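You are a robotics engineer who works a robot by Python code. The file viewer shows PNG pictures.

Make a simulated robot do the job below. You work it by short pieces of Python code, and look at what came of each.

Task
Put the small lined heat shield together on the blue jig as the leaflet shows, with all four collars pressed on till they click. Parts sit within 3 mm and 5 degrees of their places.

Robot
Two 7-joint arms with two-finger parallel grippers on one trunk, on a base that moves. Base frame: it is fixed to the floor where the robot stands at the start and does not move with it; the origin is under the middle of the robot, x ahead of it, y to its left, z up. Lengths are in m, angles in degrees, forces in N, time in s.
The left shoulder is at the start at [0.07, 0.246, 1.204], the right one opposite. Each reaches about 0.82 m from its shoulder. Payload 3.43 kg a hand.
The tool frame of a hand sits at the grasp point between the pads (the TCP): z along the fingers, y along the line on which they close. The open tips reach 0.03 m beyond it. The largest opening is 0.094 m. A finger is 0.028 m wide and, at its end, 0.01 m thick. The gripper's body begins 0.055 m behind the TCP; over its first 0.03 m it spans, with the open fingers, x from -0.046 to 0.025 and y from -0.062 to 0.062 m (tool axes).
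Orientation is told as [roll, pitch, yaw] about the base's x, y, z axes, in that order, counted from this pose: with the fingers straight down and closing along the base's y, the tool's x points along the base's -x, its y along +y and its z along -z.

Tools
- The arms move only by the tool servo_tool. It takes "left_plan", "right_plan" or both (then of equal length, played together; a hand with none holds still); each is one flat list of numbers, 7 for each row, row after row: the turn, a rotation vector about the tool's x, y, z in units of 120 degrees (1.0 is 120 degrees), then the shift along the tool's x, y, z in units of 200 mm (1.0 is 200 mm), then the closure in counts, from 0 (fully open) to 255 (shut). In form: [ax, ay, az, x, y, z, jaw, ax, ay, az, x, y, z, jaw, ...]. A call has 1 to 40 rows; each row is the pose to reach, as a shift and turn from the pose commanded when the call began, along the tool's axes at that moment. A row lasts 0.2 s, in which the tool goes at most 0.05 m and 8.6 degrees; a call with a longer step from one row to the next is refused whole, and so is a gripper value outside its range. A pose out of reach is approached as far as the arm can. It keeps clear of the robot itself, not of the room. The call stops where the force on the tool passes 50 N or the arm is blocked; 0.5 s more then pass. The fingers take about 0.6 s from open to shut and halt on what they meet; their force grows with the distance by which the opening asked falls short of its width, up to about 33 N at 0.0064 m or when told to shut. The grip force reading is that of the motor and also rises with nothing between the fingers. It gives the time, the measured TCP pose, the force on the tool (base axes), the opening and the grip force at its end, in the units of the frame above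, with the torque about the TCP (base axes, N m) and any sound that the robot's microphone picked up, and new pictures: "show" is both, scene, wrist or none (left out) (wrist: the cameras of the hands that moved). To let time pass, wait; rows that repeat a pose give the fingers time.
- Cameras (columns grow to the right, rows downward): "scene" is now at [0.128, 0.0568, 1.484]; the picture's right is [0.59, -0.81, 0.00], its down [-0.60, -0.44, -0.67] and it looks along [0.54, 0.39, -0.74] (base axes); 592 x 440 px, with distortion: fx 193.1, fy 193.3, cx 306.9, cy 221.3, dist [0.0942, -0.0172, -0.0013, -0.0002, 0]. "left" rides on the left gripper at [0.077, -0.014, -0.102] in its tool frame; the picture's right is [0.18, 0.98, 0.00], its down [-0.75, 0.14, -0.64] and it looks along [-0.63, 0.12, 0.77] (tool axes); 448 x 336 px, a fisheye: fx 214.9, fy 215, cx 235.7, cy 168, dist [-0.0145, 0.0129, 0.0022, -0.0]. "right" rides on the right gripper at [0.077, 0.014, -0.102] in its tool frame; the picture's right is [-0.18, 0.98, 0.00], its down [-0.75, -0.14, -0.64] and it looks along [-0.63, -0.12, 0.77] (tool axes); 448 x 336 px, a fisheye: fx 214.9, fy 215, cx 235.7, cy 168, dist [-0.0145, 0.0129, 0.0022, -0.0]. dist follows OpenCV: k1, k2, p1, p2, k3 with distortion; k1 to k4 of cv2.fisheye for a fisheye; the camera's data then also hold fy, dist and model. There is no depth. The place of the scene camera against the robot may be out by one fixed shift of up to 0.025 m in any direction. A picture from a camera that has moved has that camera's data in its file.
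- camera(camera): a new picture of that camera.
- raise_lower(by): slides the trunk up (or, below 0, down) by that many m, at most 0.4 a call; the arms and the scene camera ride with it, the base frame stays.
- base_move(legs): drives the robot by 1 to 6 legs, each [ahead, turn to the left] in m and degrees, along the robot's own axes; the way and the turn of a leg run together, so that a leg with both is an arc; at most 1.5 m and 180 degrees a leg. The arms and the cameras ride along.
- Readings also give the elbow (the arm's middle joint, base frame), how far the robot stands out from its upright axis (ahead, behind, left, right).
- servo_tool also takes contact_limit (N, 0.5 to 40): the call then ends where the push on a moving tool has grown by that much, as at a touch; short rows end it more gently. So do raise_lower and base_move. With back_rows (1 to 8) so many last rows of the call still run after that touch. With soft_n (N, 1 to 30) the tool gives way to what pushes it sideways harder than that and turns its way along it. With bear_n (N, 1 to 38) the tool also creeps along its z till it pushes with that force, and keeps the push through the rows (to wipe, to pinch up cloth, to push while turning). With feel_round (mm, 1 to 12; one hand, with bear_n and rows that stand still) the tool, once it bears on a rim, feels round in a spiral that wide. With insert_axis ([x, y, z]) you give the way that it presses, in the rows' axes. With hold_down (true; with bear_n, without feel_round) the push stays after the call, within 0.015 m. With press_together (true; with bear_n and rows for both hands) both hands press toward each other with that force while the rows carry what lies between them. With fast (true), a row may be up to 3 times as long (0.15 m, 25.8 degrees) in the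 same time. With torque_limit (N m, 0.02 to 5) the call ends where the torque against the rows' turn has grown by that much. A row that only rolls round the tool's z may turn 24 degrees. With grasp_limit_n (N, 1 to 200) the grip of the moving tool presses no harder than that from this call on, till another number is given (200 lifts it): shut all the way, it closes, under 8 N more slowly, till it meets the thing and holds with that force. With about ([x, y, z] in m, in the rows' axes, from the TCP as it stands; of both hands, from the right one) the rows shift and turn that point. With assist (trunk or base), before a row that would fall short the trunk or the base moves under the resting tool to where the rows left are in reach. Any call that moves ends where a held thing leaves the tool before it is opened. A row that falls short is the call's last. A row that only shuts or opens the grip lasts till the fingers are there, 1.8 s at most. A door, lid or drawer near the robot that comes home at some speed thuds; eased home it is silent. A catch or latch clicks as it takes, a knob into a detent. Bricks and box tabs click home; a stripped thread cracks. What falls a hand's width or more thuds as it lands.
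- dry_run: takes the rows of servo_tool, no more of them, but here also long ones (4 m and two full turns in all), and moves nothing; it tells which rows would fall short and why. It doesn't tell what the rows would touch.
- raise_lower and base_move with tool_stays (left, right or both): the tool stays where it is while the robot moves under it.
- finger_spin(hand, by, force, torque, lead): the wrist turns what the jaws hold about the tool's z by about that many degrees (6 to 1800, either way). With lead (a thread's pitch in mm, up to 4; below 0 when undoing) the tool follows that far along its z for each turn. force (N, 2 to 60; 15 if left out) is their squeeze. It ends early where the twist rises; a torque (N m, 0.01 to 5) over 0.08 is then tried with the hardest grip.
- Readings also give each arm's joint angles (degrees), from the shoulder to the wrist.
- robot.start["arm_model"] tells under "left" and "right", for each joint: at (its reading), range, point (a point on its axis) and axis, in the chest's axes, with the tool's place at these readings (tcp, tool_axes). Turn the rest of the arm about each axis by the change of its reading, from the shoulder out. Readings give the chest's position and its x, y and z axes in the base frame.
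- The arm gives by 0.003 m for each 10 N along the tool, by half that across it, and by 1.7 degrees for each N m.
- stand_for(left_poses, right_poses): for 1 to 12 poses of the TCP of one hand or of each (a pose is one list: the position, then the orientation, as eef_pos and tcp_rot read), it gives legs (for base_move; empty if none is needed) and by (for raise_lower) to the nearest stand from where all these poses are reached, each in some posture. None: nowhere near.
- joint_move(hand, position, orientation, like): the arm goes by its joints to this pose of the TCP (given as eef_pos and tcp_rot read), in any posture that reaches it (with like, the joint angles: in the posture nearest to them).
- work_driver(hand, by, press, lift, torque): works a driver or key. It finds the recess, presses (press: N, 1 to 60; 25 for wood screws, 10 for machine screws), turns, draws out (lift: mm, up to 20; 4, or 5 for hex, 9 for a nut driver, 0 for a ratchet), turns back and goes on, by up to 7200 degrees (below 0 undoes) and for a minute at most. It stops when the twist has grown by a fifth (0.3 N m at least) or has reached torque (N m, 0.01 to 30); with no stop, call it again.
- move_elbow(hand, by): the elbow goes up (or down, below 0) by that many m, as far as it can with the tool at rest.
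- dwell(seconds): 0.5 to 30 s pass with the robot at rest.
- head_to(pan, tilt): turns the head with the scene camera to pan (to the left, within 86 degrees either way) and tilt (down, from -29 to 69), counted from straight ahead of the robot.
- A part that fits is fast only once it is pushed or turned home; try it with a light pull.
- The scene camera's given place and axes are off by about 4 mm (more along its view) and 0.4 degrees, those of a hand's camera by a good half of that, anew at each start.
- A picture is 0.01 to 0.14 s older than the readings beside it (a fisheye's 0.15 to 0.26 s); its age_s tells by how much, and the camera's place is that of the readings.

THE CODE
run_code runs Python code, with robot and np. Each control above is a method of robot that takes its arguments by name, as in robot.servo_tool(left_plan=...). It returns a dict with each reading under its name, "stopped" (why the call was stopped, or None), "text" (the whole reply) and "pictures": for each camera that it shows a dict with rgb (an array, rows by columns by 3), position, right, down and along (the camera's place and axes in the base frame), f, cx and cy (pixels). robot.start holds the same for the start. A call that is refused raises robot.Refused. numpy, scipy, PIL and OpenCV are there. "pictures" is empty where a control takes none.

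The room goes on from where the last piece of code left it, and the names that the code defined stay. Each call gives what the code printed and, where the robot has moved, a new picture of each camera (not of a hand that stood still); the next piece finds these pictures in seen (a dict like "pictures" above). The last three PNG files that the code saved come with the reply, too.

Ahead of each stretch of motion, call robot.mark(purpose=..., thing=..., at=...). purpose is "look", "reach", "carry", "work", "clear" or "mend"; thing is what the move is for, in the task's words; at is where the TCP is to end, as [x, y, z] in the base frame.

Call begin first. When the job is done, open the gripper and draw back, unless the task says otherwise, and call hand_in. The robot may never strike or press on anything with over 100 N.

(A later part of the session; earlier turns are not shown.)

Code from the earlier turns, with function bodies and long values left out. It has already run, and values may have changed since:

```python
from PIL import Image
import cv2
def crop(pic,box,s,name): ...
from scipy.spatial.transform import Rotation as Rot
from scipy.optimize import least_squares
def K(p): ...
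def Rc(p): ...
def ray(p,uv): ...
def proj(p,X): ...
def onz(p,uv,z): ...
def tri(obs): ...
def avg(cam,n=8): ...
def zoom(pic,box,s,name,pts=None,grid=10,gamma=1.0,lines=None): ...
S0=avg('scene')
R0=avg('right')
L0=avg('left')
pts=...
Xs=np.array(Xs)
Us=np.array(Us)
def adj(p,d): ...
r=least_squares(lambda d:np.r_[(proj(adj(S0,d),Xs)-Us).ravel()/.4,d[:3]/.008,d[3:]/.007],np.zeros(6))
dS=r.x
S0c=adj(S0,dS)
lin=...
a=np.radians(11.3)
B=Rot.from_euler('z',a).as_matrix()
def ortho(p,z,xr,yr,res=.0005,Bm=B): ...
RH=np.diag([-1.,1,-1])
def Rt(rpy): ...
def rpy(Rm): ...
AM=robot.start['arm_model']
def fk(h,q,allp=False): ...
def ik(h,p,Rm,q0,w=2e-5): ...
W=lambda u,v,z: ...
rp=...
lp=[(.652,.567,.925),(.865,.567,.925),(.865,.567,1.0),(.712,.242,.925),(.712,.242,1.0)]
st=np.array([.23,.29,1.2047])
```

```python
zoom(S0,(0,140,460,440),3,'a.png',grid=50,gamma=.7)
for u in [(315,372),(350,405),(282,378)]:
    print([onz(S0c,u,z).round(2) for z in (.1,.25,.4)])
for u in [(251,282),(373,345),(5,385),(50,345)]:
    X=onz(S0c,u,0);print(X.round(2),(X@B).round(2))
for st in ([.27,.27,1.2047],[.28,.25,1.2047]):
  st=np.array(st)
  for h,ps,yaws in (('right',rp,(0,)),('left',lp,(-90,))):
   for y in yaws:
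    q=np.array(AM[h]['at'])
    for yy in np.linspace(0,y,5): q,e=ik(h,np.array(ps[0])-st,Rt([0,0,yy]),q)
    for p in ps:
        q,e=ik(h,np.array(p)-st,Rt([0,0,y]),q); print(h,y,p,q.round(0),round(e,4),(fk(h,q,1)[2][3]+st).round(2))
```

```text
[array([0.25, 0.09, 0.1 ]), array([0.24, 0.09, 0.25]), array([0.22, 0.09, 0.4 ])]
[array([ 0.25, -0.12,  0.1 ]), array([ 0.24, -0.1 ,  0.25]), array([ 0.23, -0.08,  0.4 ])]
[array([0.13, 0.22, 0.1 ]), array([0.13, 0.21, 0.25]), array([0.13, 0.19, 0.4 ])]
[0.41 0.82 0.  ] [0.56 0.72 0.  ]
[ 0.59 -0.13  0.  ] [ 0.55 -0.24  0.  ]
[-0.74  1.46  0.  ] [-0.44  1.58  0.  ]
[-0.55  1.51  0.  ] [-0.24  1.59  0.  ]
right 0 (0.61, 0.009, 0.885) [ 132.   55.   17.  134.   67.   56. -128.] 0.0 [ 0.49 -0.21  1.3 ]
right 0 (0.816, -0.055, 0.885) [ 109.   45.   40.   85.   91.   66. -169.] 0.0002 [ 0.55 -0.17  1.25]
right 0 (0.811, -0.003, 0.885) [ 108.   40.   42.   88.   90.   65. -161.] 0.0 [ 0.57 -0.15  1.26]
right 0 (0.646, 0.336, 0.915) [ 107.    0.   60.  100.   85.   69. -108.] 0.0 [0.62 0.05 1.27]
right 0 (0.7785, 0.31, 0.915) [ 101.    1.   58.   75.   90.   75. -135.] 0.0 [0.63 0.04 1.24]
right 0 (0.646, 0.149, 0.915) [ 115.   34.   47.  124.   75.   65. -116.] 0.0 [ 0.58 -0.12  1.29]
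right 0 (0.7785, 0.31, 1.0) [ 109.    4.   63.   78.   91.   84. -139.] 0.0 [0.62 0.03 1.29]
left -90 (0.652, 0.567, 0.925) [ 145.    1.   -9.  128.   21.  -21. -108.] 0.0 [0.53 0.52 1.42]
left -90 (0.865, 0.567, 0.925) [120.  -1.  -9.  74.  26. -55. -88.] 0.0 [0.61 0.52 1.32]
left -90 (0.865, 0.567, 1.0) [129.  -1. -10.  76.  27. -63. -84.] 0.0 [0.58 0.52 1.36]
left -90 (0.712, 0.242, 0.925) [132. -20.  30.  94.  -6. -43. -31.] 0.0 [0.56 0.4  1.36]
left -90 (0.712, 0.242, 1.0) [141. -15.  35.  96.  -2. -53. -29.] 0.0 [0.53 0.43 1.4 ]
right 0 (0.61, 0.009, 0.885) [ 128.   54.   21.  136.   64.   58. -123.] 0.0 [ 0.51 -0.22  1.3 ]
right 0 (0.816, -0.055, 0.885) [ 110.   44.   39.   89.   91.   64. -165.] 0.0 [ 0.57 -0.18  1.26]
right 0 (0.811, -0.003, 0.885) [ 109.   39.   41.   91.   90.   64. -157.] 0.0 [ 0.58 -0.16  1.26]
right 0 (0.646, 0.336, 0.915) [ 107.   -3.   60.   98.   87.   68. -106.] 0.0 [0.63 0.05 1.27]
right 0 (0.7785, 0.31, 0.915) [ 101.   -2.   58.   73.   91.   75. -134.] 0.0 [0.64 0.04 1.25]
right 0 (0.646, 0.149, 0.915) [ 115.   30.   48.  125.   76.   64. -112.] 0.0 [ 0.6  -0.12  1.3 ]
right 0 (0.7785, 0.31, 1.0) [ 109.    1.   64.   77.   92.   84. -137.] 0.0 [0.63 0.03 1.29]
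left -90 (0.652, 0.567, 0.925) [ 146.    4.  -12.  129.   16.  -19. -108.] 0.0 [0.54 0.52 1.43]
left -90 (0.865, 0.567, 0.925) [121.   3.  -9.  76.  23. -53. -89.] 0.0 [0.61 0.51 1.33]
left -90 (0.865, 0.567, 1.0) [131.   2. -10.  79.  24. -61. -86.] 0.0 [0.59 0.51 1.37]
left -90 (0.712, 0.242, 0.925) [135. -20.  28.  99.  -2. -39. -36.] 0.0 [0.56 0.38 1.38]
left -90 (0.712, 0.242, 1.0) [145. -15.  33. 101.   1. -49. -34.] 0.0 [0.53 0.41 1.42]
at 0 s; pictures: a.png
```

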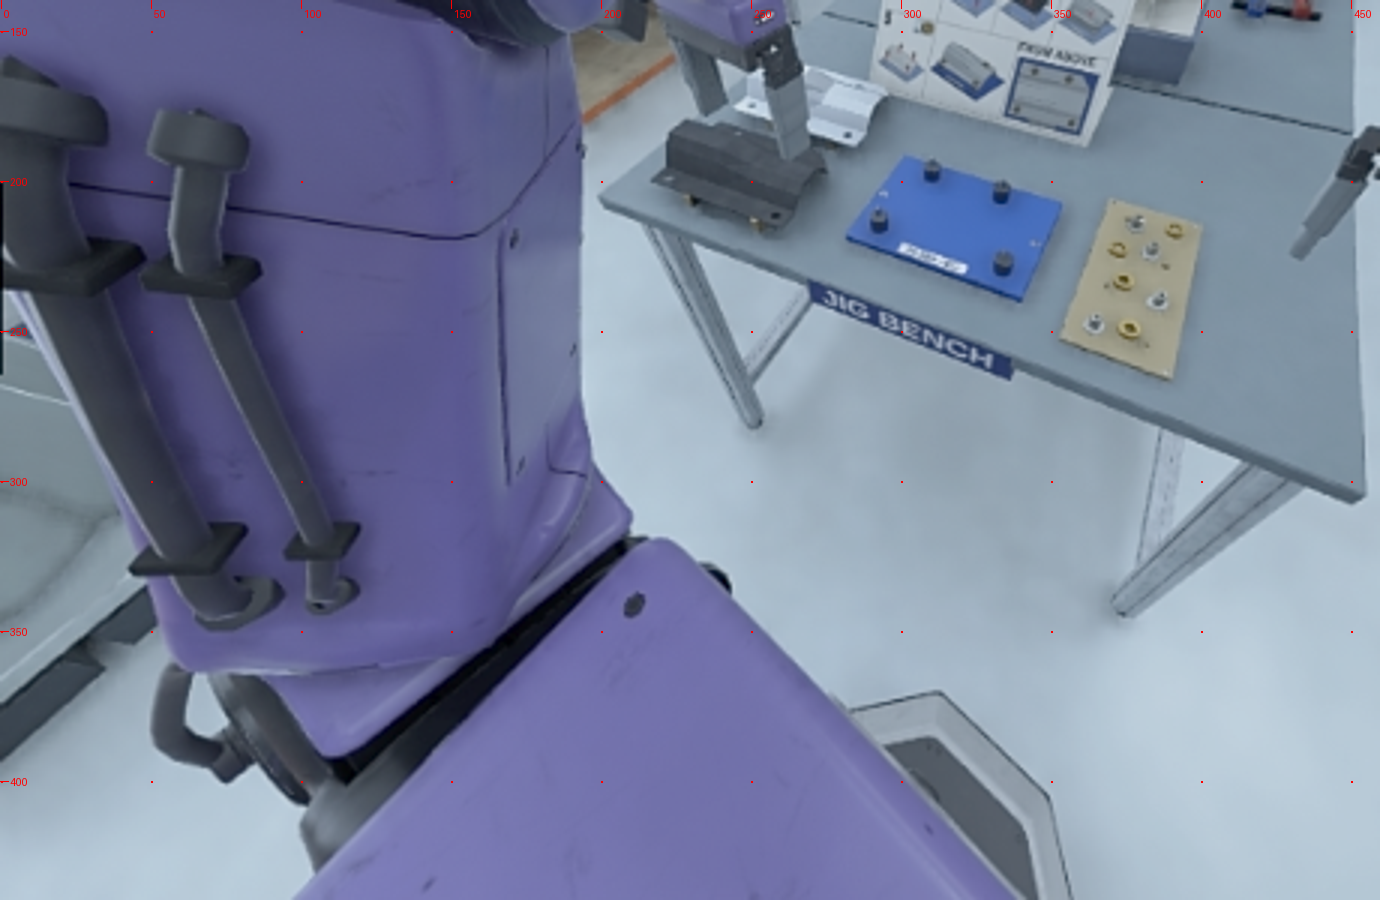

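```python
g=W(.27,.255,0); ang=np.degrees(np.arctan2(g[1],g[0])); d=float(np.hypot(g[0],g[1]))
robot.mark(purpose='reach',thing='blue jig on the bench',at=[float(x) for x in W(.27+.526,.255-.0435,1.186)])
r=robot.base_move(legs=[[0,ang],[d,0],[0,11.3-ang]])
print(r['text'])
robot.mark(purpose='look',thing='leaflet and blue jig',at=list(map(float,r['right_eef_pos'])))
r=robot.head_to(pan=0,tilt=48)
print(r['text']); last=r
```

```text
time_s: 7.0
left_eef_pos: [0.5111, 0.8098, 1.1815]
left_tcp_rot: [0.0, 0.0, 11.4]
left_wrist_force: [0.6, 0.1, -1.1]
left_wrist_torque: [-0.01, -0.03, -0.01]
left_opening: 0.0942
left_gripper_force: 0.1
left_joint angles: [163.2, -12.7, -43.4, 109.7, 45.2, -80.4, -26.6]
left_elbow: [0.3439, 0.5349, 1.474]
right_eef_pos: [0.7392, 0.3631, 1.1846]
right_tcp_rot: [0.0, 0.0, 11.3]
right_wrist_force: [0.5, 0.5, 1.2]
right_wrist_torque: [-0.01, -0.01, -0.02]
right_opening: 0.0937
right_gripper_force: 0.1
right_joint angles: [138.0, 8.9, 49.9, 76.7, 114.4, 96.4, -164.0]
right_elbow: [0.5396, 0.0948, 1.4054]
trunk travel left (down, up): [-0.784, 0.056]
robot x, y, heading: [0.2146, 0.2971, 11.2]
stands out: [0.577, 0.272, 0.502, 0.344]
chest position: [0.2152, 0.3027, 1.2038]
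chest axes: [[0.9806, 0.1959, -0.0001], [-0.1959, 0.9806, -0.0007], [-0.0001, 0.0007, 1.0]]
head pan, tilt: [36.1, 48.1]
time_s: 8.4
left_eef_pos: [0.5099, 0.8097, 1.1833]
left_tcp_rot: [0.0, 0.0, 11.4]
left_wrist_force: [-0.2, 1.0, 0.2]
left_wrist_torque: [0.03, -0.04, -0.03]
left_opening: 0.0942
left_gripper_force: 0.1
left_joint angles: [163.2, -12.7, -43.4, 109.7, 45.2, -80.4, -26.6]
left_elbow: [0.3439, 0.5349, 1.474]
right_eef_pos: [0.7395, 0.3626, 1.1845]
right_tcp_rot: [0.1, 0.0, 11.3]
right_wrist_force: [0.2, -0.4, 0.3]
right_wrist_torque: [-0.02, -0.01, 0.03]
right_opening: 0.0937
right_gripper_force: 0.1
right_joint angles: [138.0, 8.9, 49.8, 76.7, 114.4, 96.4, -164.0]
right_elbow: [0.5396, 0.0948, 1.4054]
trunk travel left (down, up): [-0.784, 0.056]
robot x, y, heading: [0.2146, 0.2971, 11.2]
stands out: [0.577, 0.272, 0.501, 0.345]
chest position: [0.2152, 0.3023, 1.2042]
chest axes: [[0.9805, 0.1965, -0.0002], [-0.1965, 0.9805, 0.0], [0.0001, 0.0001, 1.0]]
head pan, tilt: [-0.1, 47.9]
at 8 s; pictures: scene, right, left
```

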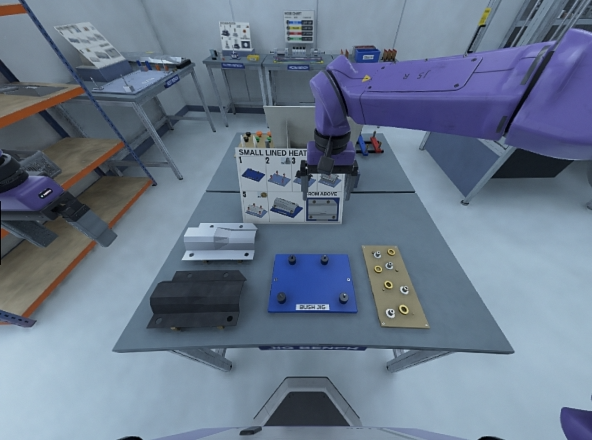

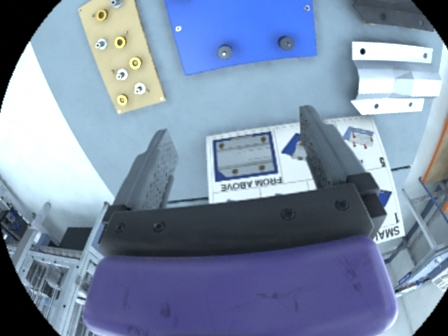

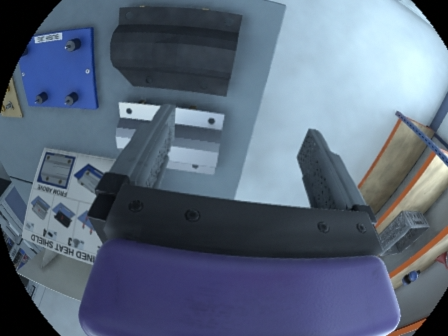

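```python
S1=avg('scene');R1=avg('right');L1=avg('left')
S1c=adj(S1,dS)
zoom(S1,(230,142,350,228),10,'a.png',grid=0)
zoom(S1,(140,215,265,335),9,'b.png',gamma=.75)
zoom(S1,(262,238,435,335),8,'c.png')
```

```text
at 8 s; pictures: a.png, b.png, c.png
```

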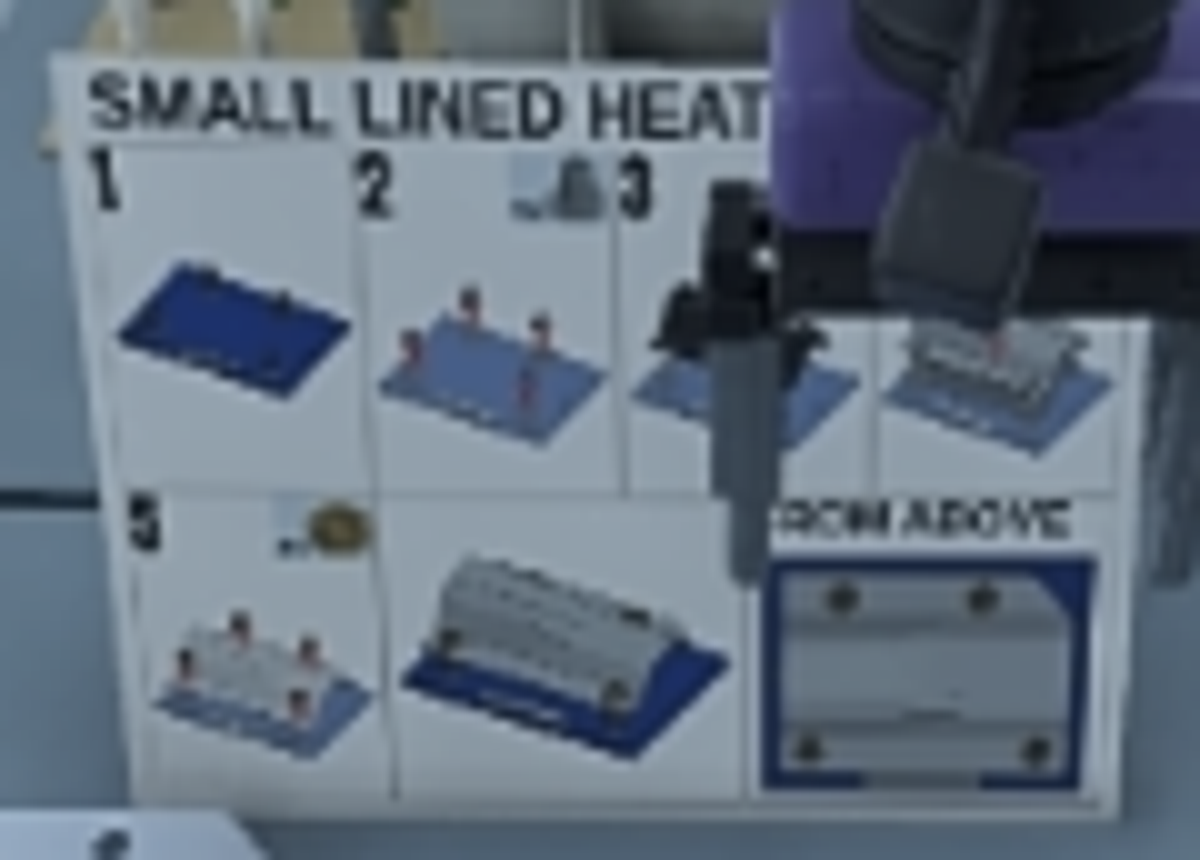

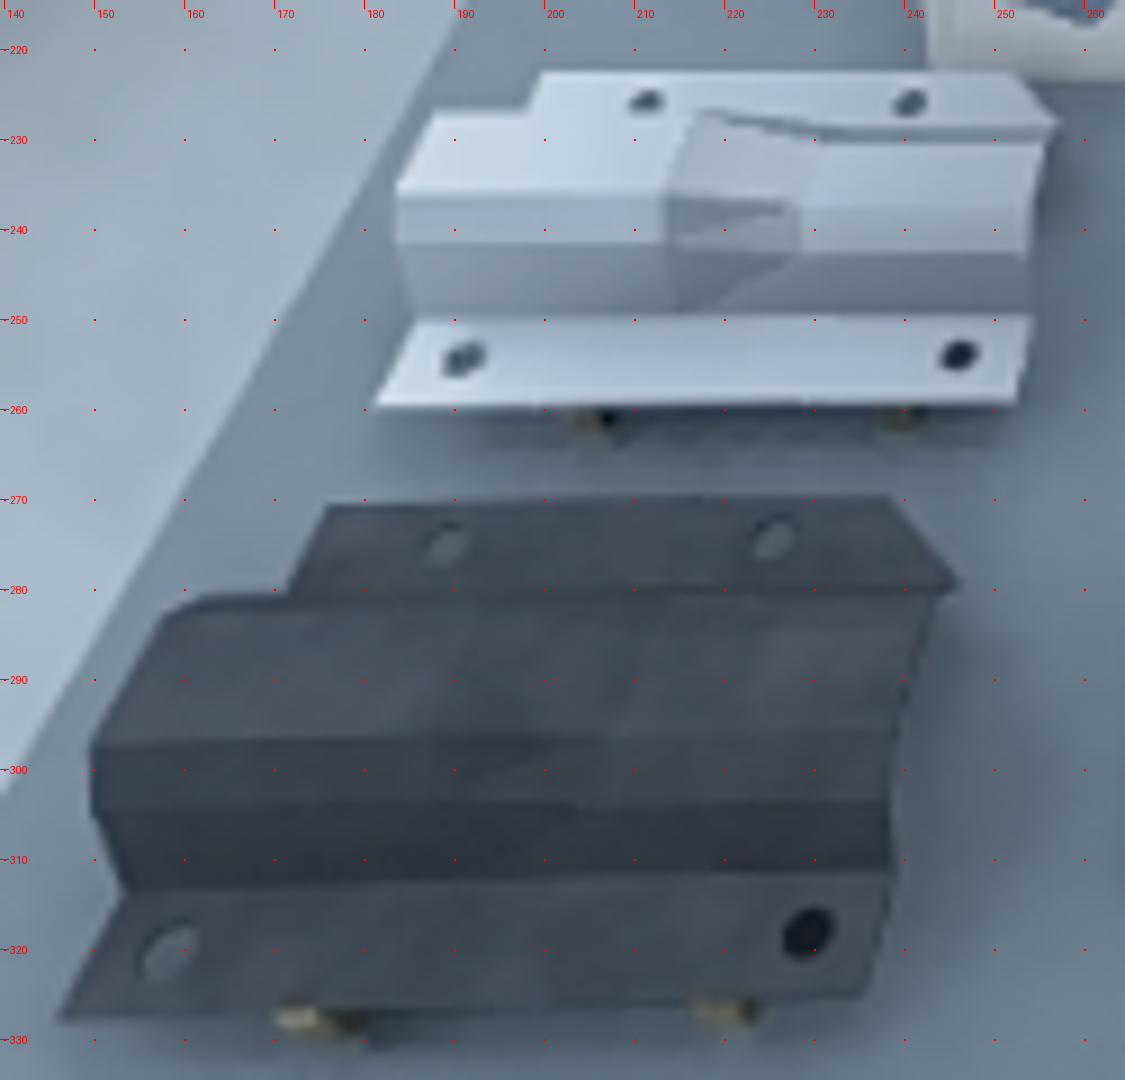

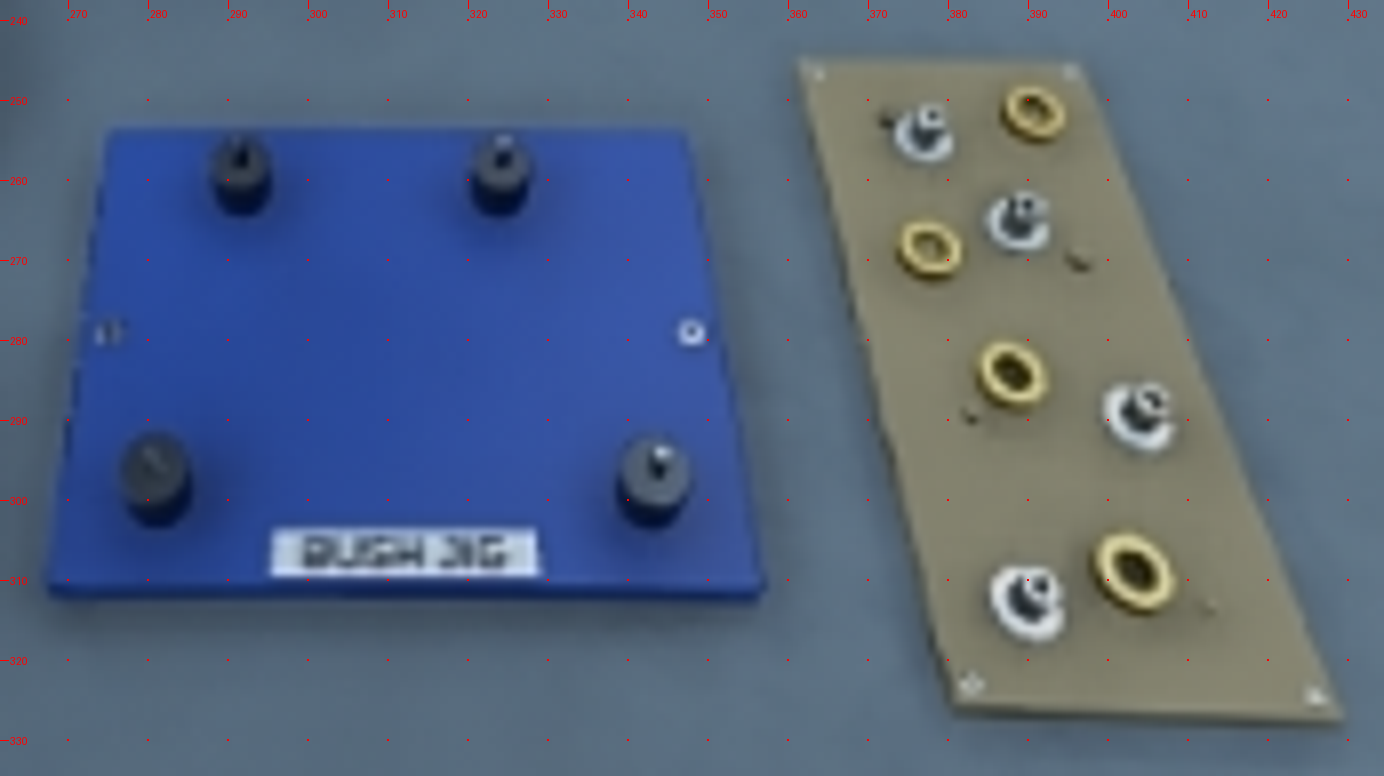

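```python
zoom(R1,(320,0,448,160),7,'a.png',gamma=1.5)
zoom(L1,(100,0,255,182),6,'b.png',gamma=.7)
zoom(R1,(75,0,325,120),6,'c.png')
```

```text
at 8 s; pictures: a.png, b.png, c.png
```

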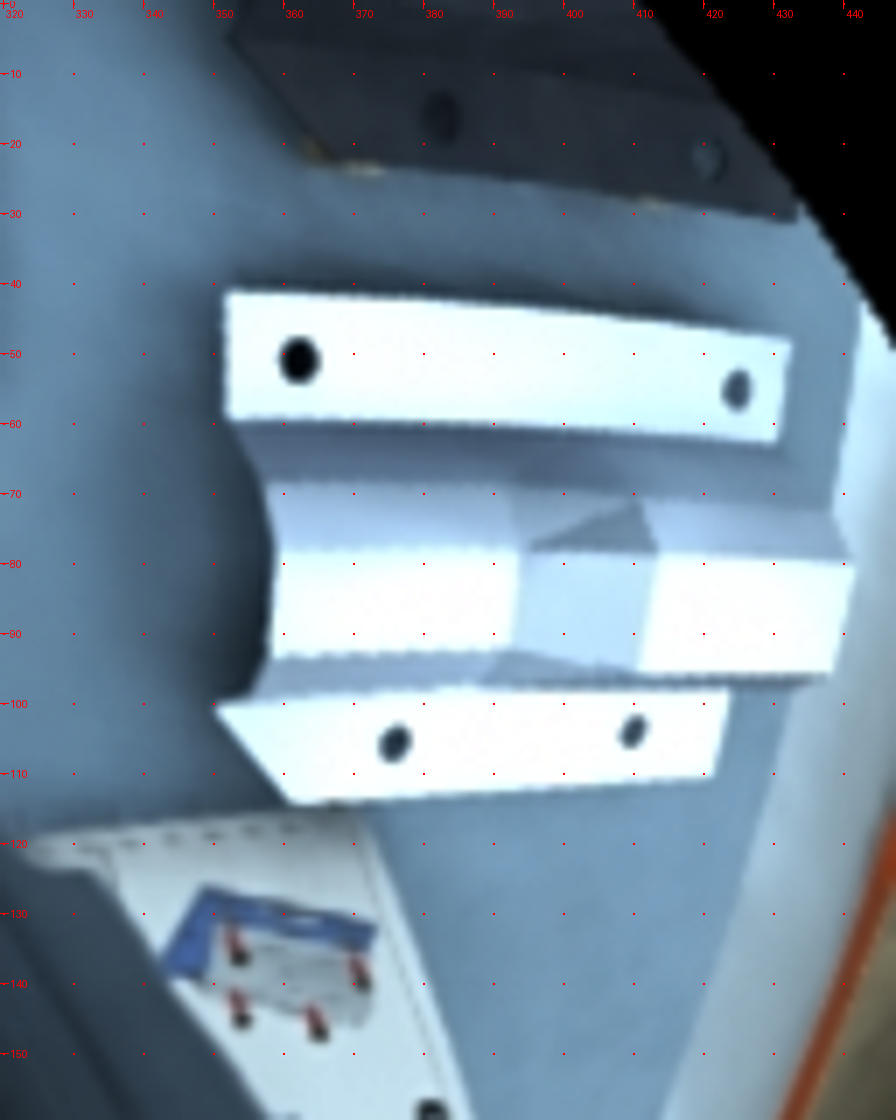

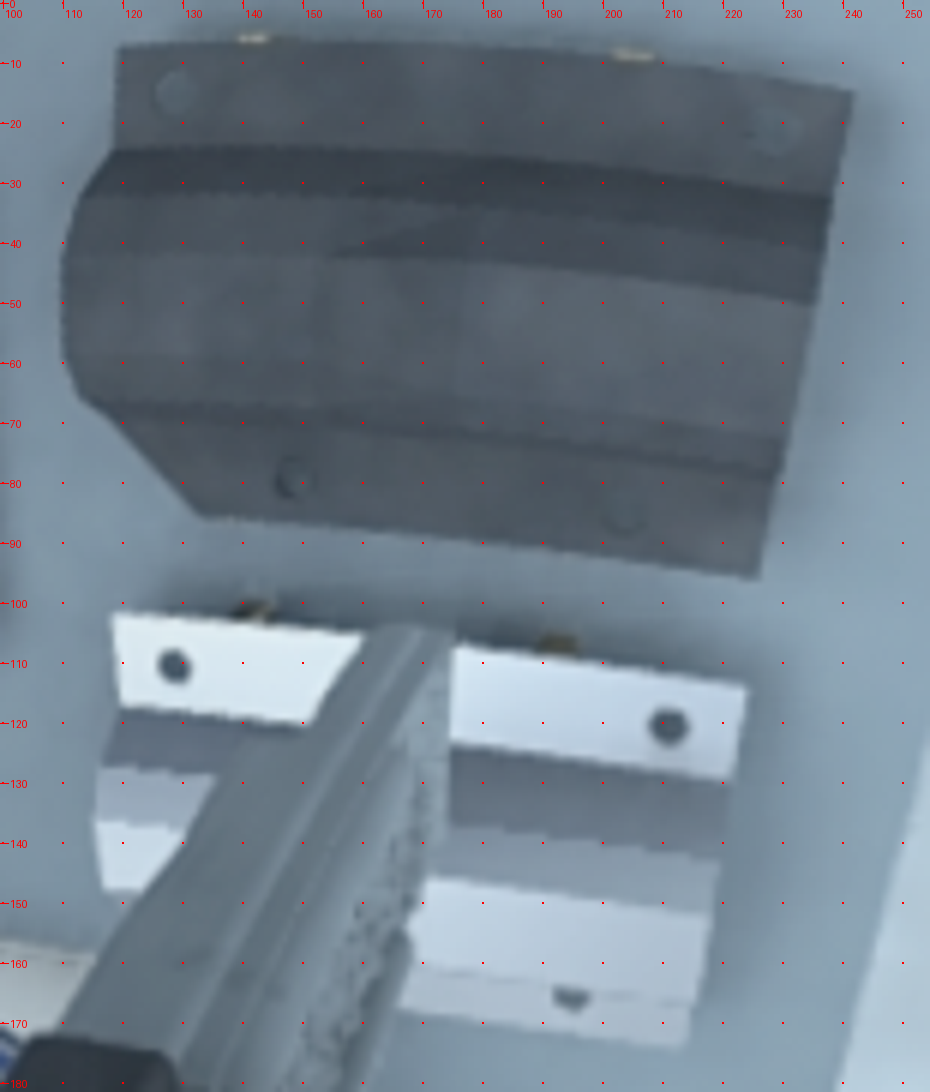

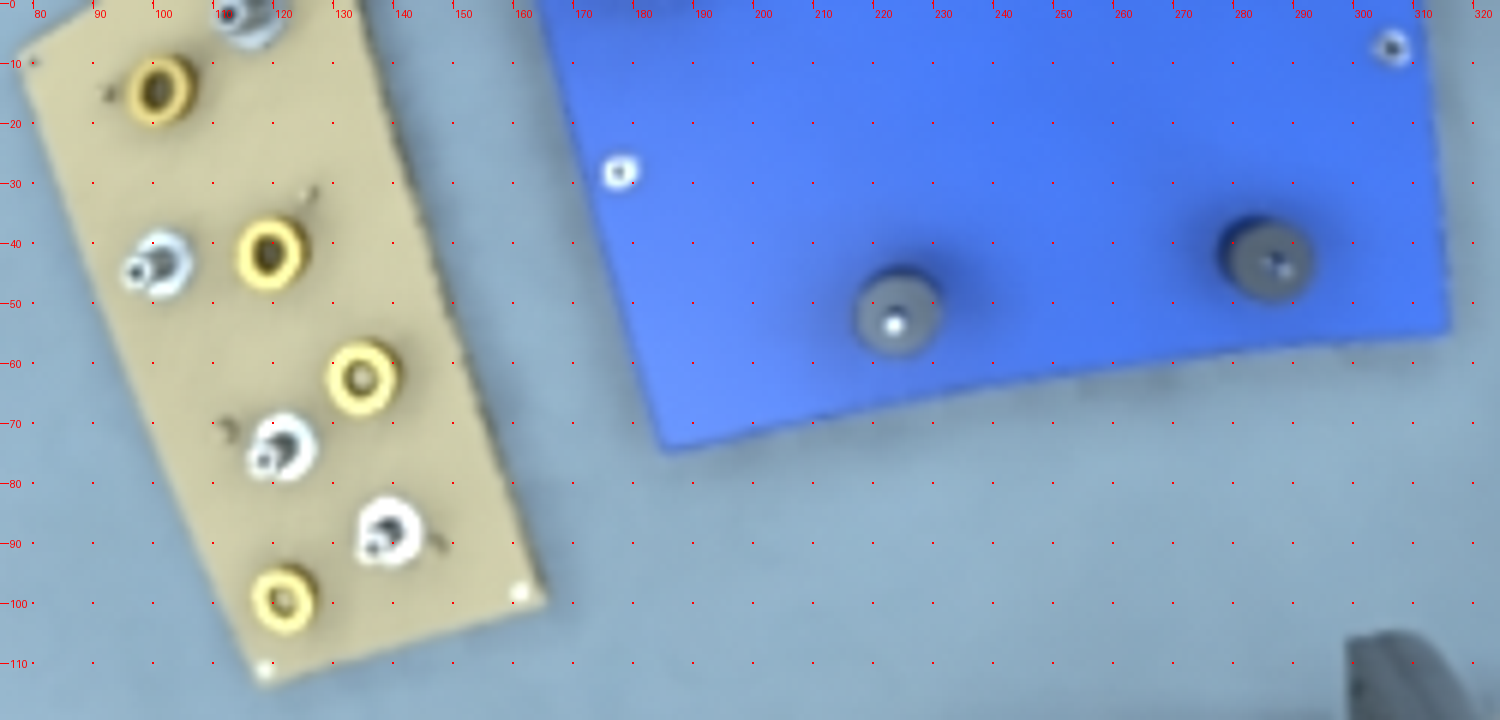

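```python
PIC={'S0':('scene',S0),'R0':('right',R0),'L0':('left',L0),'S1':('scene',S1),'R1':('right',R1),'L1':('left',L1)}
OBS={}
def ob(name,sig=.4,**kw):
    for k,v in kw.items(): OBS.setdefault(name,{})[k]=(np.array(v,float),sig)
nm={id(S0):'S0',id(R0):'R0',id(L0):'L0'}
for k,o in pts.items(): ob(k,**{nm[id(p)]:u for p,u in o})
for k,(s,l) in lin.items():
    if k not in('peg1','peg2'): ob(k,sig=.6,S0=s,L0=l)
ob('jig_nearleft',S1=(267.3,310.6)); ob('jig_nearright',S1=(357.2,311.2));ob('jig_farleft',S1=(275,253.5),R1=(316.3,55));ob('jig_farright',S1=(347.5,253.7),R1=(184.7,75.4))
ob('screwL',S1=(275,279),R1=(306.5,7.4)); ob('screwR',S1=(347.9,279),R1=(177.7,28.2),R0=(368,107.8),S0=(344.5,220.5))
ob('pinFR_base',S1=(324.1,258.2),R1=(224.2,51.9)); ob('pinFL_base',S1=(291.5,258),R1=(286.2,43));ob('pinFR_tip',R1=(223.6,53.6),S1=(324.5,255))
ob('pinNL_base',S1=(280.8,295.9)); ob('pinNR_base',S1=(343.4,296.2),R0=(380.8,83.8),S0=(334,226))
ob('brdNL',S1=(380.5,325.7));ob('brdNR',S1=(429.4,326.8),R1=(77,9))
ob('sl0',S1=(389.9,312.8));ob('co0',S1=(403.3,308.7),R1=(100.6,14.5))
ob('sl1',S1=(403.8,289.5),R1=(101.2,43.4),S0=(385.4,239.8),L0=(92.7,151.5));ob('co1',S1=(388.1,284),R1=(119.2,42),S0=(374,233),L0=(106.4,155.7))
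ob('sl2',S1=(388.7,265.3),R1=(121.8,74),S0=(383,223.5));ob('co2',S1=(377.7,268.4),R1=(134.5,62.6),S0=(372,222.3))
ob('sl3',S1=(377,254.3),R1=(139.5,87.9),S0=(378,214.2));ob('co3',S1=(390.6,251.3),R1=(121.6,99.5),S0=(391,216.2))
ob('cNR',S1=(235.5,325),L1=(118.8,7.3));ob('cNL',S1=(145.6,328),L1=(242,15));ob('hNR',S1=(229.3,318.2),L1=(129,15));ob('hNL',S1=(158,320.2),L1=(228.5,21.5))
ob('f_L',S1=(153.3,313.8),L1=(238.4,32.5));ob('f_R',S1=(239,311.2),L1=(118.5,24.5));ob('c2L',S1=(149.5,297.2),L1=(235.5,50.3));ob('c3L',S1=(158,282.5),L1=(230.8,72.8))
ob('c1L',S1=(149.5,305),L1=(237,40.7));ob('c1R',S1=(238.5,303.3),L1=(112.8,32));ob('c2R',S1=(238.8,295.8),L1=(110,42.3))
ob('farR',S1=(246.3,279.6),R1=(351.5,5));ob('cFL',S1=(175.9,270.6),L1=(226,96));ob('cFR',S1=(238.3,269.5),L1=(133,85.3))
ob('hFL',S1=(189.3,274.6),L1=(203.3,85),R1=(420.6,22));ob('hFR',S1=(225.3,274),L1=(148.6,79.2),R1=(382.4,16.2))
ob('sh_cNR',S1=(252.3,259.2),R1=(351.6,41),L1=(118,101.6));ob('sh_cNL',S1=(181,259.7),R1=(432.4,48.2),L1=(224,114))
ob('sh_hNR',sig=.25,S1=(246,253.9),R1=(362.2,51),L1=(128.6,110.5));ob('sh_hNL',sig=.25,S1=(191,254.3),R1=(424.8,55.2),L1=(211,120.6),S0=(250.2,174.5))
ob('sh_hFR',sig=.25,S1=(240.6,225.8),R1=(375.8,105.6));ob('sh_hFL',sig=.3,S1=(211.3,225.8),R1=(409.9,104))
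ob('sh_fR',S1=(254,249.4),R1=(351.7,59.3),L1=(119.7,117.2));ob('sh_fL',S1=(185.6,250),R1=(430.3,62.7),L1=(221.7,129.6))
ob('sh_1R',S1=(253.7,242.6),R1=(357.3,68.3),L1=(116.4,127));ob('sh_1L',S1=(183.5,241.5),R1=(438.2,72.3),L1=(219.7,143))
ob('sh_2R',S1=(254,237.5),R1=(358.8,78),L1=(115,136.3));ob('sh_2L',S1=(183.3,236.2),R1=(441.6,80),L1=(218,152))
ob('sh_3R',S1=(255.4,230.3),R1=(358,93.5),L1=(116.6,147.7));ob('sh_3L',S1=(187.8,227),R1=(438.3,95.7),L1=(215.8,166.5))
ob('sh_farR',S1=(257.3,228.3),R1=(349.8,100.2));ob('sh_cFL',S1=(199.6,222.3),R1=(421.3,110.3),L1=(214,174));ob('sh_cFR',S1=(252,222.5),R1=(361,114.5))
ob('sh_2a',S1=(213.3,236.2),R1=(413.3,78.4));ob('sh_2b',S1=(228.4,237.5),R1=(393.7,78))
CAL={c:np.zeros(6) for c in('scene','left','right')};PD={};X3={}
def BA(show=True,only=None):
    cams=list(CAL);pics=list(PIC);names=[n for n in OBS if len(OBS[n])>1]
    x0=np.r_[np.concatenate([CAL[c] for c in cams]),np.concatenate([PD.get(p,np.zeros(6)) for p in pics]),np.concatenate([X3[n] if n in X3 else tri([(PIC[k][1],v[0]) for k,v in OBS[n].items()])[0] for n in names])]
    idx={p:[i for i,n in enumerate(names) if p in OBS[n]] for p in pics}
    U={p:np.array([OBS[names[i]][p][0] for i in idx[p]]) for p in pics};SG={p:np.array([OBS[names[i]][p][1] for i in idx[p]]) for p in pics}
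    pr=np.r_[[.01]*3,[.007]*3,([.0025]*3+[.004]*3)*2,([.0005]*3+[.0008]*3)*len(pics)]
    n0=len(pr)
    def f(x):
        X=x[n0:].reshape(-1,3);o=[x[:n0]/pr]
        for j,p in enumerate(pics):
            if not idx[p]: continue
            c=cams.index(PIC[p][0]); q=adj(PIC[p][1],x[6*c:6*c+6]+x[18+6*j:24+6*j])
            o.append(((proj(q,X[idx[p]])-U[p])/SG[p][:,None]).ravel())
        return np.concatenate(o)
    r=least_squares(f,x0,loss='soft_l1',f_scale=2,x_scale=.001)
    x=r.x
    for i,c in enumerate(cams):CAL[c]=x[6*i:6*i+6]
    for j,p in enumerate(pics):PD[p]=x[18+6*j:24+6*j]
    sd=np.sqrt(np.diag(np.linalg.inv(r.jac.T@r.jac)))
    for i,n in enumerate(names):X3[n]=x[n0+3*i:n0+3*i+3]
    if show:
        for i,c in enumerate(cams): print(c,(CAL[c]*1000).round(1),(sd[6*i:6*i+6]*1000).round(1))
        print('rms',np.sqrt(np.mean(r.fun[n0:]**2)))
        for i,n in enumerate(names):
            if only and not n.startswith(only): continue
            e=max(np.linalg.norm(proj(C(k),X3[n])-v[0]) for k,v in OBS[n].items())
            print(n,(X3[n]@B*1000).round(1),(sd[n0+3*i:n0+3*i+3]*1000).round(1),round(e,1))
def C(k): return adj(PIC[k][1],CAL[PIC[k][0]]+PD.get(k,np.zeros(6)))
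np.set_printoptions(suppress=True,linewidth=150)
BA()
```

```text
scene [-3.7  4.   4.3 -1.4  5.1 -2.3] [2.4 2.3 1.8 2.5 2.5 1.9]
left [-2.2  0.8  0.2 -1.7 -0.1  2.2] [1.8 1.9 1.7 3.  2.4 1.8]
right [ 0.5 -0.9 -0.7 -4.1 -0.4 -0.9] [1.7 1.8 1.8 3.2 2.1 1.6]
rms 0.47983153299258013
jig_nearleft [613.5 373.3 856.6] [1.9 1.9 2.7] 0.5
jig_farleft [810.3 373.1 859. ] [2.  1.9 2.6] 0.3
jig_nearright [611.4 103.3 858.1] [1.9 1.9 2.8] 0.1
jig_farright [809.3 103.6 860.3] [2.  1.9 2.6] 0.6
screwL [711.  361.4 860.7] [1.8 1.8 2.4] 0.3
pinNL_tip [644.9 333.9 902.3] [1.9 1.9 2.6] 0.2
pinNL_base [645.8 334.  883.4] [1.9 1.9 2.6] 0.1
pinFR_tip [777.3 193.4 900.6] [1.8 1.8 2.4] 0.3
pinFR_base [777.1 193.1 882.6] [1.9 1.8 2.4] 0.5
pinFL_base [776.9 308.  884.2] [1.9 1.8 2.4] 0.2
brdNL [576.4  43.1 853.2] [1.8 1.8 2.4] 0.4
brdNR [576.3 -91.5 854.1] [1.8 1.8 2.4] 0.6
sl0 [609.2   7.6 859.5] [1.9 1.8 2.5] 0.5
co0 [620.3 -32.7 863.5] [1.8 1.8 2.3] 0.2
cNR [572.7 452.  875.1] [1.8 1.8 2.4] 1.2
cNL [574.1 686.9 872.4] [1.8 1.8 2.7] 0.3
hNR [590.2 474.4 873.4] [1.8 1.8 2.4] 0.3
hNL [591.3 665.5 872.1] [1.8 1.8 2.6] 0.3
f_L [608.9 686.7 873. ] [1.8 1.9 2.7] 0.5
f_R [608.4 452.5 874.3] [1.8 1.8 2.4] 0.9
c2L [637.2 686.6 919.1] [1.8 1.8 2.6] 0.4
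c3L [678.  686.2 918.9] [1.8 1.9 2.6] 0.4
farR [704.4 452.1 873. ] [1.8 2.  2.8] 0.6
sh_cNR [779.3 447.5 873.9] [1.9 1.8 2.3] 0.8
sh_hNR [800.2 473.4 874. ] [1.8 1.8 2.2] 0.4
screwR [710.7 116.  861. ] [1.8 1.8 2.4] 0.1
pinNR_base [644.6 143.5 883. ] [1.9 2.  2.7] 0.2
sl1 [679.8 -57.1 859.5] [1.9 2.  2.6] 0.3
co1 [694.9 -11.5 862. ] [1.9 1.9 2.6] 0.2
sl2 [764.4 -34.4 858.8] [2.1 2.1 3. ] 0.2
co2 [750.2   7.3 862.1] [2.1 2.  3. ] 0.5
sl3 [808.5  -4.5 860. ] [2.2 2.1 3.2] 0.2
co3 [820.1 -57.6 862.1] [2.4 2.2 3.3] 0.4
c1L [621.7 686.4 904.2] [1.8 1.8 2.9] 0.0
c1R [621.8 451.7 894.7] [1.8 1.9 2.6] 0.2
c2R [640.  452.3 905.9] [1.8 1.9 2.6] 0.3
cFL [739.6 686.3 873.9] [2.1 2.  3.2] 0.1
cFR [739.2 486.7 872.9] [2.1 1.9 2.9] 0.2
hFL [722.9 637.9 875. ] [1.9 1.9 2.5] 0.3
hFR [722.4 523.9 875.7] [1.8 1.8 2.3] 0.2
sh_cNL [780.8 688.7 874. ] [2.  2.  2.6] 0.3
sh_hNL [801.  663.6 874.2] [1.9 1.9 2.3] 0.1
sh_hFR [931.4 521.9 875.5] [2.5 2.9 3.8] 0.3
sh_hFL [932.2 637.2 875.1] [2.5 3.4 3.8] 0.1
sh_fR [818.9 448.1 874.3] [1.9 1.9 2.4] 0.2
sh_fL [819.2 689.5 873.5] [2.1 2.  2.7] 0.2
sh_1R [832.3 448.7 897.4] [1.9 1.9 2.4] 0.3
sh_1L [833.4 688.9 905.8] [2.1 2.  2.6] 0.3
sh_2R [849.8 447.7 907.7] [2.  1.9 2.4] 0.4
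sh_2L [846.3 688.2 921.4] [2.1 2.  2.5] 0.4
sh_3R [882.6 447.6 908.7] [2.  1.9 2.4] 0.3
sh_3L [886.8 688.8 921.6] [2.2 2.1 2.6] 0.3
sh_farR [914.3 449.  873.5] [ 4.5  6.5 10.5] 1.7
sh_cFL [952.  689.1 874.3] [2.4 2.3 2.8] 0.3
sh_cFR [952.4 481.6 874.3] [3.4 3.9 5.5] 0.1
sh_2a [845.6 586.7 921. ] [2.2 3.2 3.7] 0.2
sh_2b [850.9 540.5 905.8] [2.2 3.2 3.9] 0.1
at 8 s; pictures: none, as the robot has not moved
```

```python
YB=11.3
def RB(yaw=0,roll=0,pitch=0): return B@Rt([roll,pitch,yaw])
CMD={'left':[np.array([.5105,.8098,1.1825]),Rt([0,0,11.4]),0.],'right':[np.array([.7394,.3628,1.1848]),Rt([0.03,0,11.3]),0.]}
def jaw(w): return float(np.clip(255*(1-w/.094),0,255))
from scipy.spatial.transform import Slerp
def path(h,via,R1=None,j1=None,step=.04,blend=.03,jspan=(0,.8),rspan=(0,1),n=None,ease=True):
    p0,R0_,j0=CMD[h]; R1=R0_ if R1 is None else R1; j1=j0 if j1 is None else j1
    Pn=[p0]+[np.array(v,float) for v in via]; Q=[Pn[0]]
    for i in range(1,len(Pn)-1):
        a,b,c=Pn[i-1:i+2]; la,lc=np.linalg.norm(a-b),np.linalg.norm(c-b)
        A=b+(a-b)*min(blend/la,.5);Cc=b+(c-b)*min(blend/lc,.5)
        Q+=[(1-t)**2*A+2*t*(1-t)*b+t*t*Cc for t in np.linspace(0,1,12)]
    Q=np.array(Q+[Pn[-1]]); s=np.r_[0,np.cumsum(np.linalg.norm(np.diff(Q,axis=0),axis=1)+1e-9)]
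    an=np.degrees(Rot.from_matrix(R1@R0_.T).magnitude())/(rspan[1]-rspan[0])
    pk=4/3 if ease else 1
    if n is None: n=int(max(1,np.ceil(pk*max(s[-1]/step,an/8.))))
    t=np.arange(1,n+1)/n
    e=np.where(t<.25,pk*t*t/.5,np.where(t>.75,1-pk*(1-t)**2/.5,pk*(t-.125))) if ease else t
    sl=Slerp([0,1],Rot.from_matrix([R0_,R1])); out=[]
    for f in e:
        p=np.array([np.interp(f*s[-1],s,Q[:,k]) for k in range(3)])
        out.append([p,sl(np.clip((f-rspan[0])/(rspan[1]-rspan[0]),0,1)).as_matrix(),j0+(j1-j0)*np.clip((f-jspan[0])/(jspan[1]-jspan[0]),0,1)])
    return out
def rows(h,poses):
    p0,R0_,_=CMD[h];o=[]
    for p,Rm,j in poses:
        o+=list(Rot.from_matrix(R0_.T@Rm).as_rotvec(degrees=True)/120)+list(R0_.T@(p-p0)/.2)+[j]
    return [float(x) for x in o]
LOG=[]
def rep(r,h):
    m=np.array(r[h+'_eef_pos'])
    print(h,'t',r['time_s'],'meas',(m@B*1000).round(1),'cmd',(CMD[h][0]@B*1000).round(1),'rot',rpy(B.T@Rt(r[h+'_tcp_rot'])).round(2),'F',(np.array(r[h+'_wrist_force'])@B).round(1),'T',(np.array(r[h+'_wrist_torque'])@B).round(2),'open',r[h+'_opening'],r[h+'_gripper_force'],'q',r[h+'_joint angles'],'chest z',r['chest position'][2],'stop',r['stopped'])
    ex={k:v for k,v in r.items() if k not in robot.start}
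    if ex: print('   ',ex)
def go(plans,**kw):
    global last
    r=robot.servo_tool(**{h+'_plan':rows(h,ps) for h,ps in plans.items()},**kw); last=r
    for h,ps in plans.items():
        CMD[h]=[np.array(ps[-1][0]),ps[-1][1],ps[-1][2]]
        if r['stopped'] or 'bear_n' in kw or 'soft_n' in kw: CMD[h][0]=np.array(r[h+'_eef_pos'])
        rep(r,h); LOG.append((h,CMD[h][0].copy(),np.array(r[h+'_eef_pos'])))
    return r
def dry(plans): print(robot.dry_run(**{h+'_plan':rows(h,ps) for h,ps in plans.items()})['text'])
def mark(pu,th,at): robot.mark(purpose=pu,thing=th,at=[round(float(x),4) for x in at])
pl={'right':path('right',[W(.609,.008,1.03),W(.609,.008,.945)],RB(0),jaw(.03),blend=.06)}
dry(pl)
mark('reach','first sleeve',W(.609,.008,.892))
r=go(pl)
R2=avg('right');S2=avg('scene')
zoom(R2,(170,60,320,200),7,'a.png')
zoom(S2,(230,142,350,228),10,'b.png',grid=0)
```

```text
every row is in reach
right t 11.8 meas [606.4   7.3 944. ] cmd [609.   8. 945.] rot [-0.1  0.2 -0.2] F [-0.5  0.4  0.5] T [-0.01  0.   -0.01] open 0.0312 0.1 q [146.9, 50.1, 14.5, 139.1, 80.2, 58.2, -131.5] chest z 1.2039 stop None
    {"right joints allow a turn about the tool's z of": [310.0, -40.0]}
at 12 s; pictures: scene, right, a.png, b.png
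```

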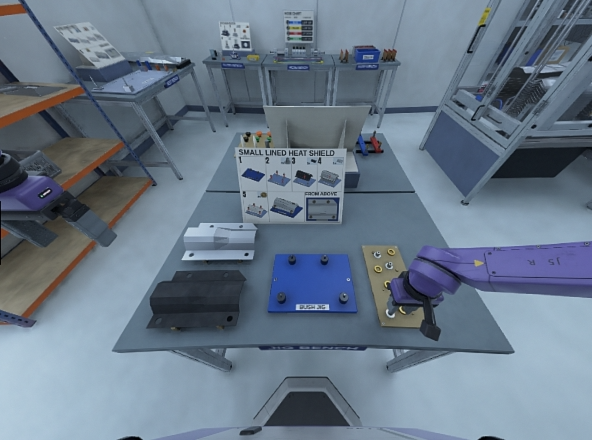

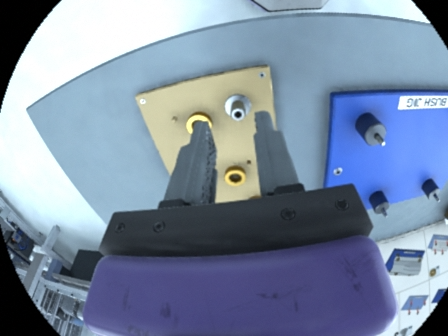

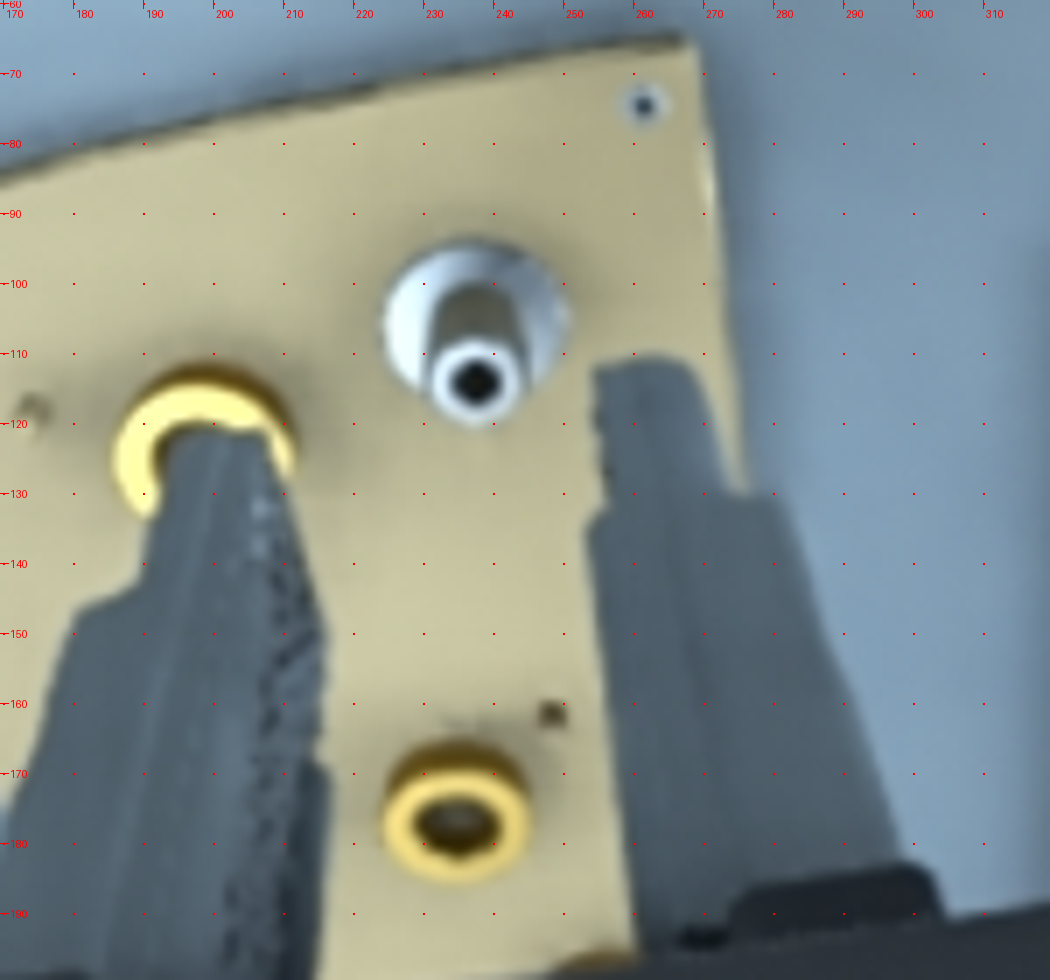

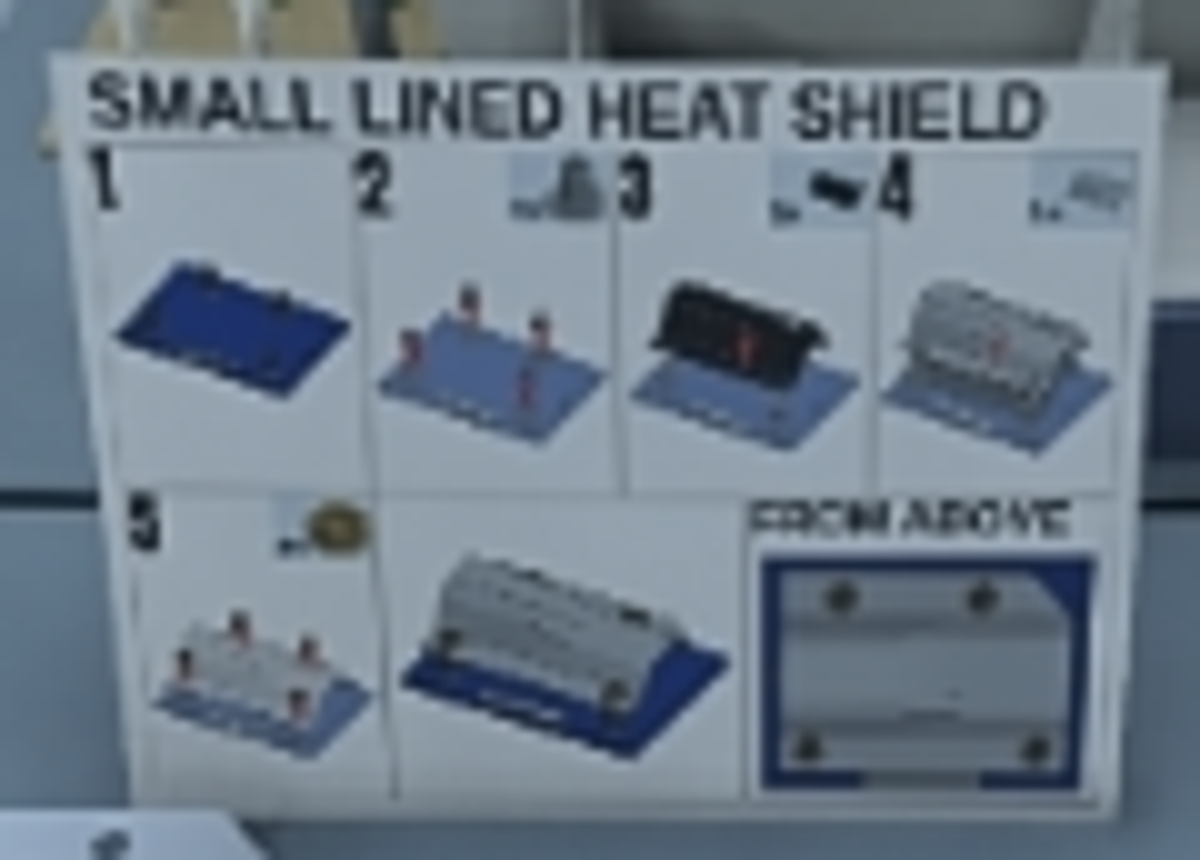

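```python
PIC['R2']=('right',R2)
print(R2['position'],seen['right']['position'],robot.camera(camera='right')['pictures']['right']['position'])
print(last['text'])
TC={'right':(np.array([.077,.014,-.102])),'left':np.array([.077,-.014,-.102])}
for rr,pp,h in((robot.start,R0,'right'),(last,R2,'right'),(robot.start,L0,'left')):
    Rm=Rt(rr[h+'_tcp_rot']);print(Rm.T@(pp['position']-rr[h+'_eef_pos']),(Rm.T@Rc(pp)).T.round(4).tolist())
zoom(R2,(320,80,448,225),7,'a.png')
```

```text
[0.5152 0.1262 1.0468] [0.5152 0.1262 1.0468] [0.5152 0.1262 1.0468]
time_s: 11.8
left_eef_pos: [0.5099, 0.8096, 1.1834]
left_tcp_rot: [0.0, 0.0, 11.4]
left_wrist_force: [0.8, 0.4, -0.2]
left_wrist_torque: [0.01, -0.01, 0.02]
left_opening: 0.0942
left_gripper_force: 0.1
left_joint angles: [163.3, -12.7, -43.4, 109.6, 45.2, -80.5, -26.6]
left_elbow: [0.3445, 0.5324, 1.474]
right_eef_pos: [0.5932, 0.126, 0.944]
right_tcp_rot: [-0.1, 0.2, 11.1]
right_wrist_force: [-0.6, 0.3, 0.5]
right_wrist_torque: [-0.01, 0.0, -0.01]
right_opening: 0.0312
right_gripper_force: 0.1
right_joint angles: [146.9, 50.1, 14.5, 139.1, 80.2, 58.2, -131.5]
right_elbow: [0.4999, -0.1131, 1.3487]
right joints allow a turn about the tool's z of: [310.0, -40.0]
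trunk travel left (down, up): [-0.784, 0.056]
robot x, y, heading: [0.2145, 0.2971, 11.2]
stands out: [0.446, 0.272, 0.501, 0.542]
chest position: [0.2152, 0.3023, 1.2039]
chest axes: [[0.9805, 0.1964, -0.0002], [-0.1964, 0.9805, 0.0], [0.0001, 0.0001, 1.0]]
head pan, tilt: [-0.1, 47.9]
[ 0.07662432  0.01386629 -0.1004    ] [[-0.1849, 0.9828, -0.0013], [-0.7537, -0.1426, -0.6416], [-0.6307, -0.1176, 0.7671]]
[ 0.0768607   0.015034   -0.10255873] [[-0.1843, 0.9829, 0.0005], [-0.753, -0.1408, -0.6428], [-0.6317, -0.1188, 0.7661]]
[ 0.07762554 -0.01456454 -0.1009    ] [[0.1825, 0.9832, 0.0006], [-0.7535, 0.1403, -0.6422], [-0.6315, 0.1168, 0.7665]]
at 12 s; pictures: a.png
```

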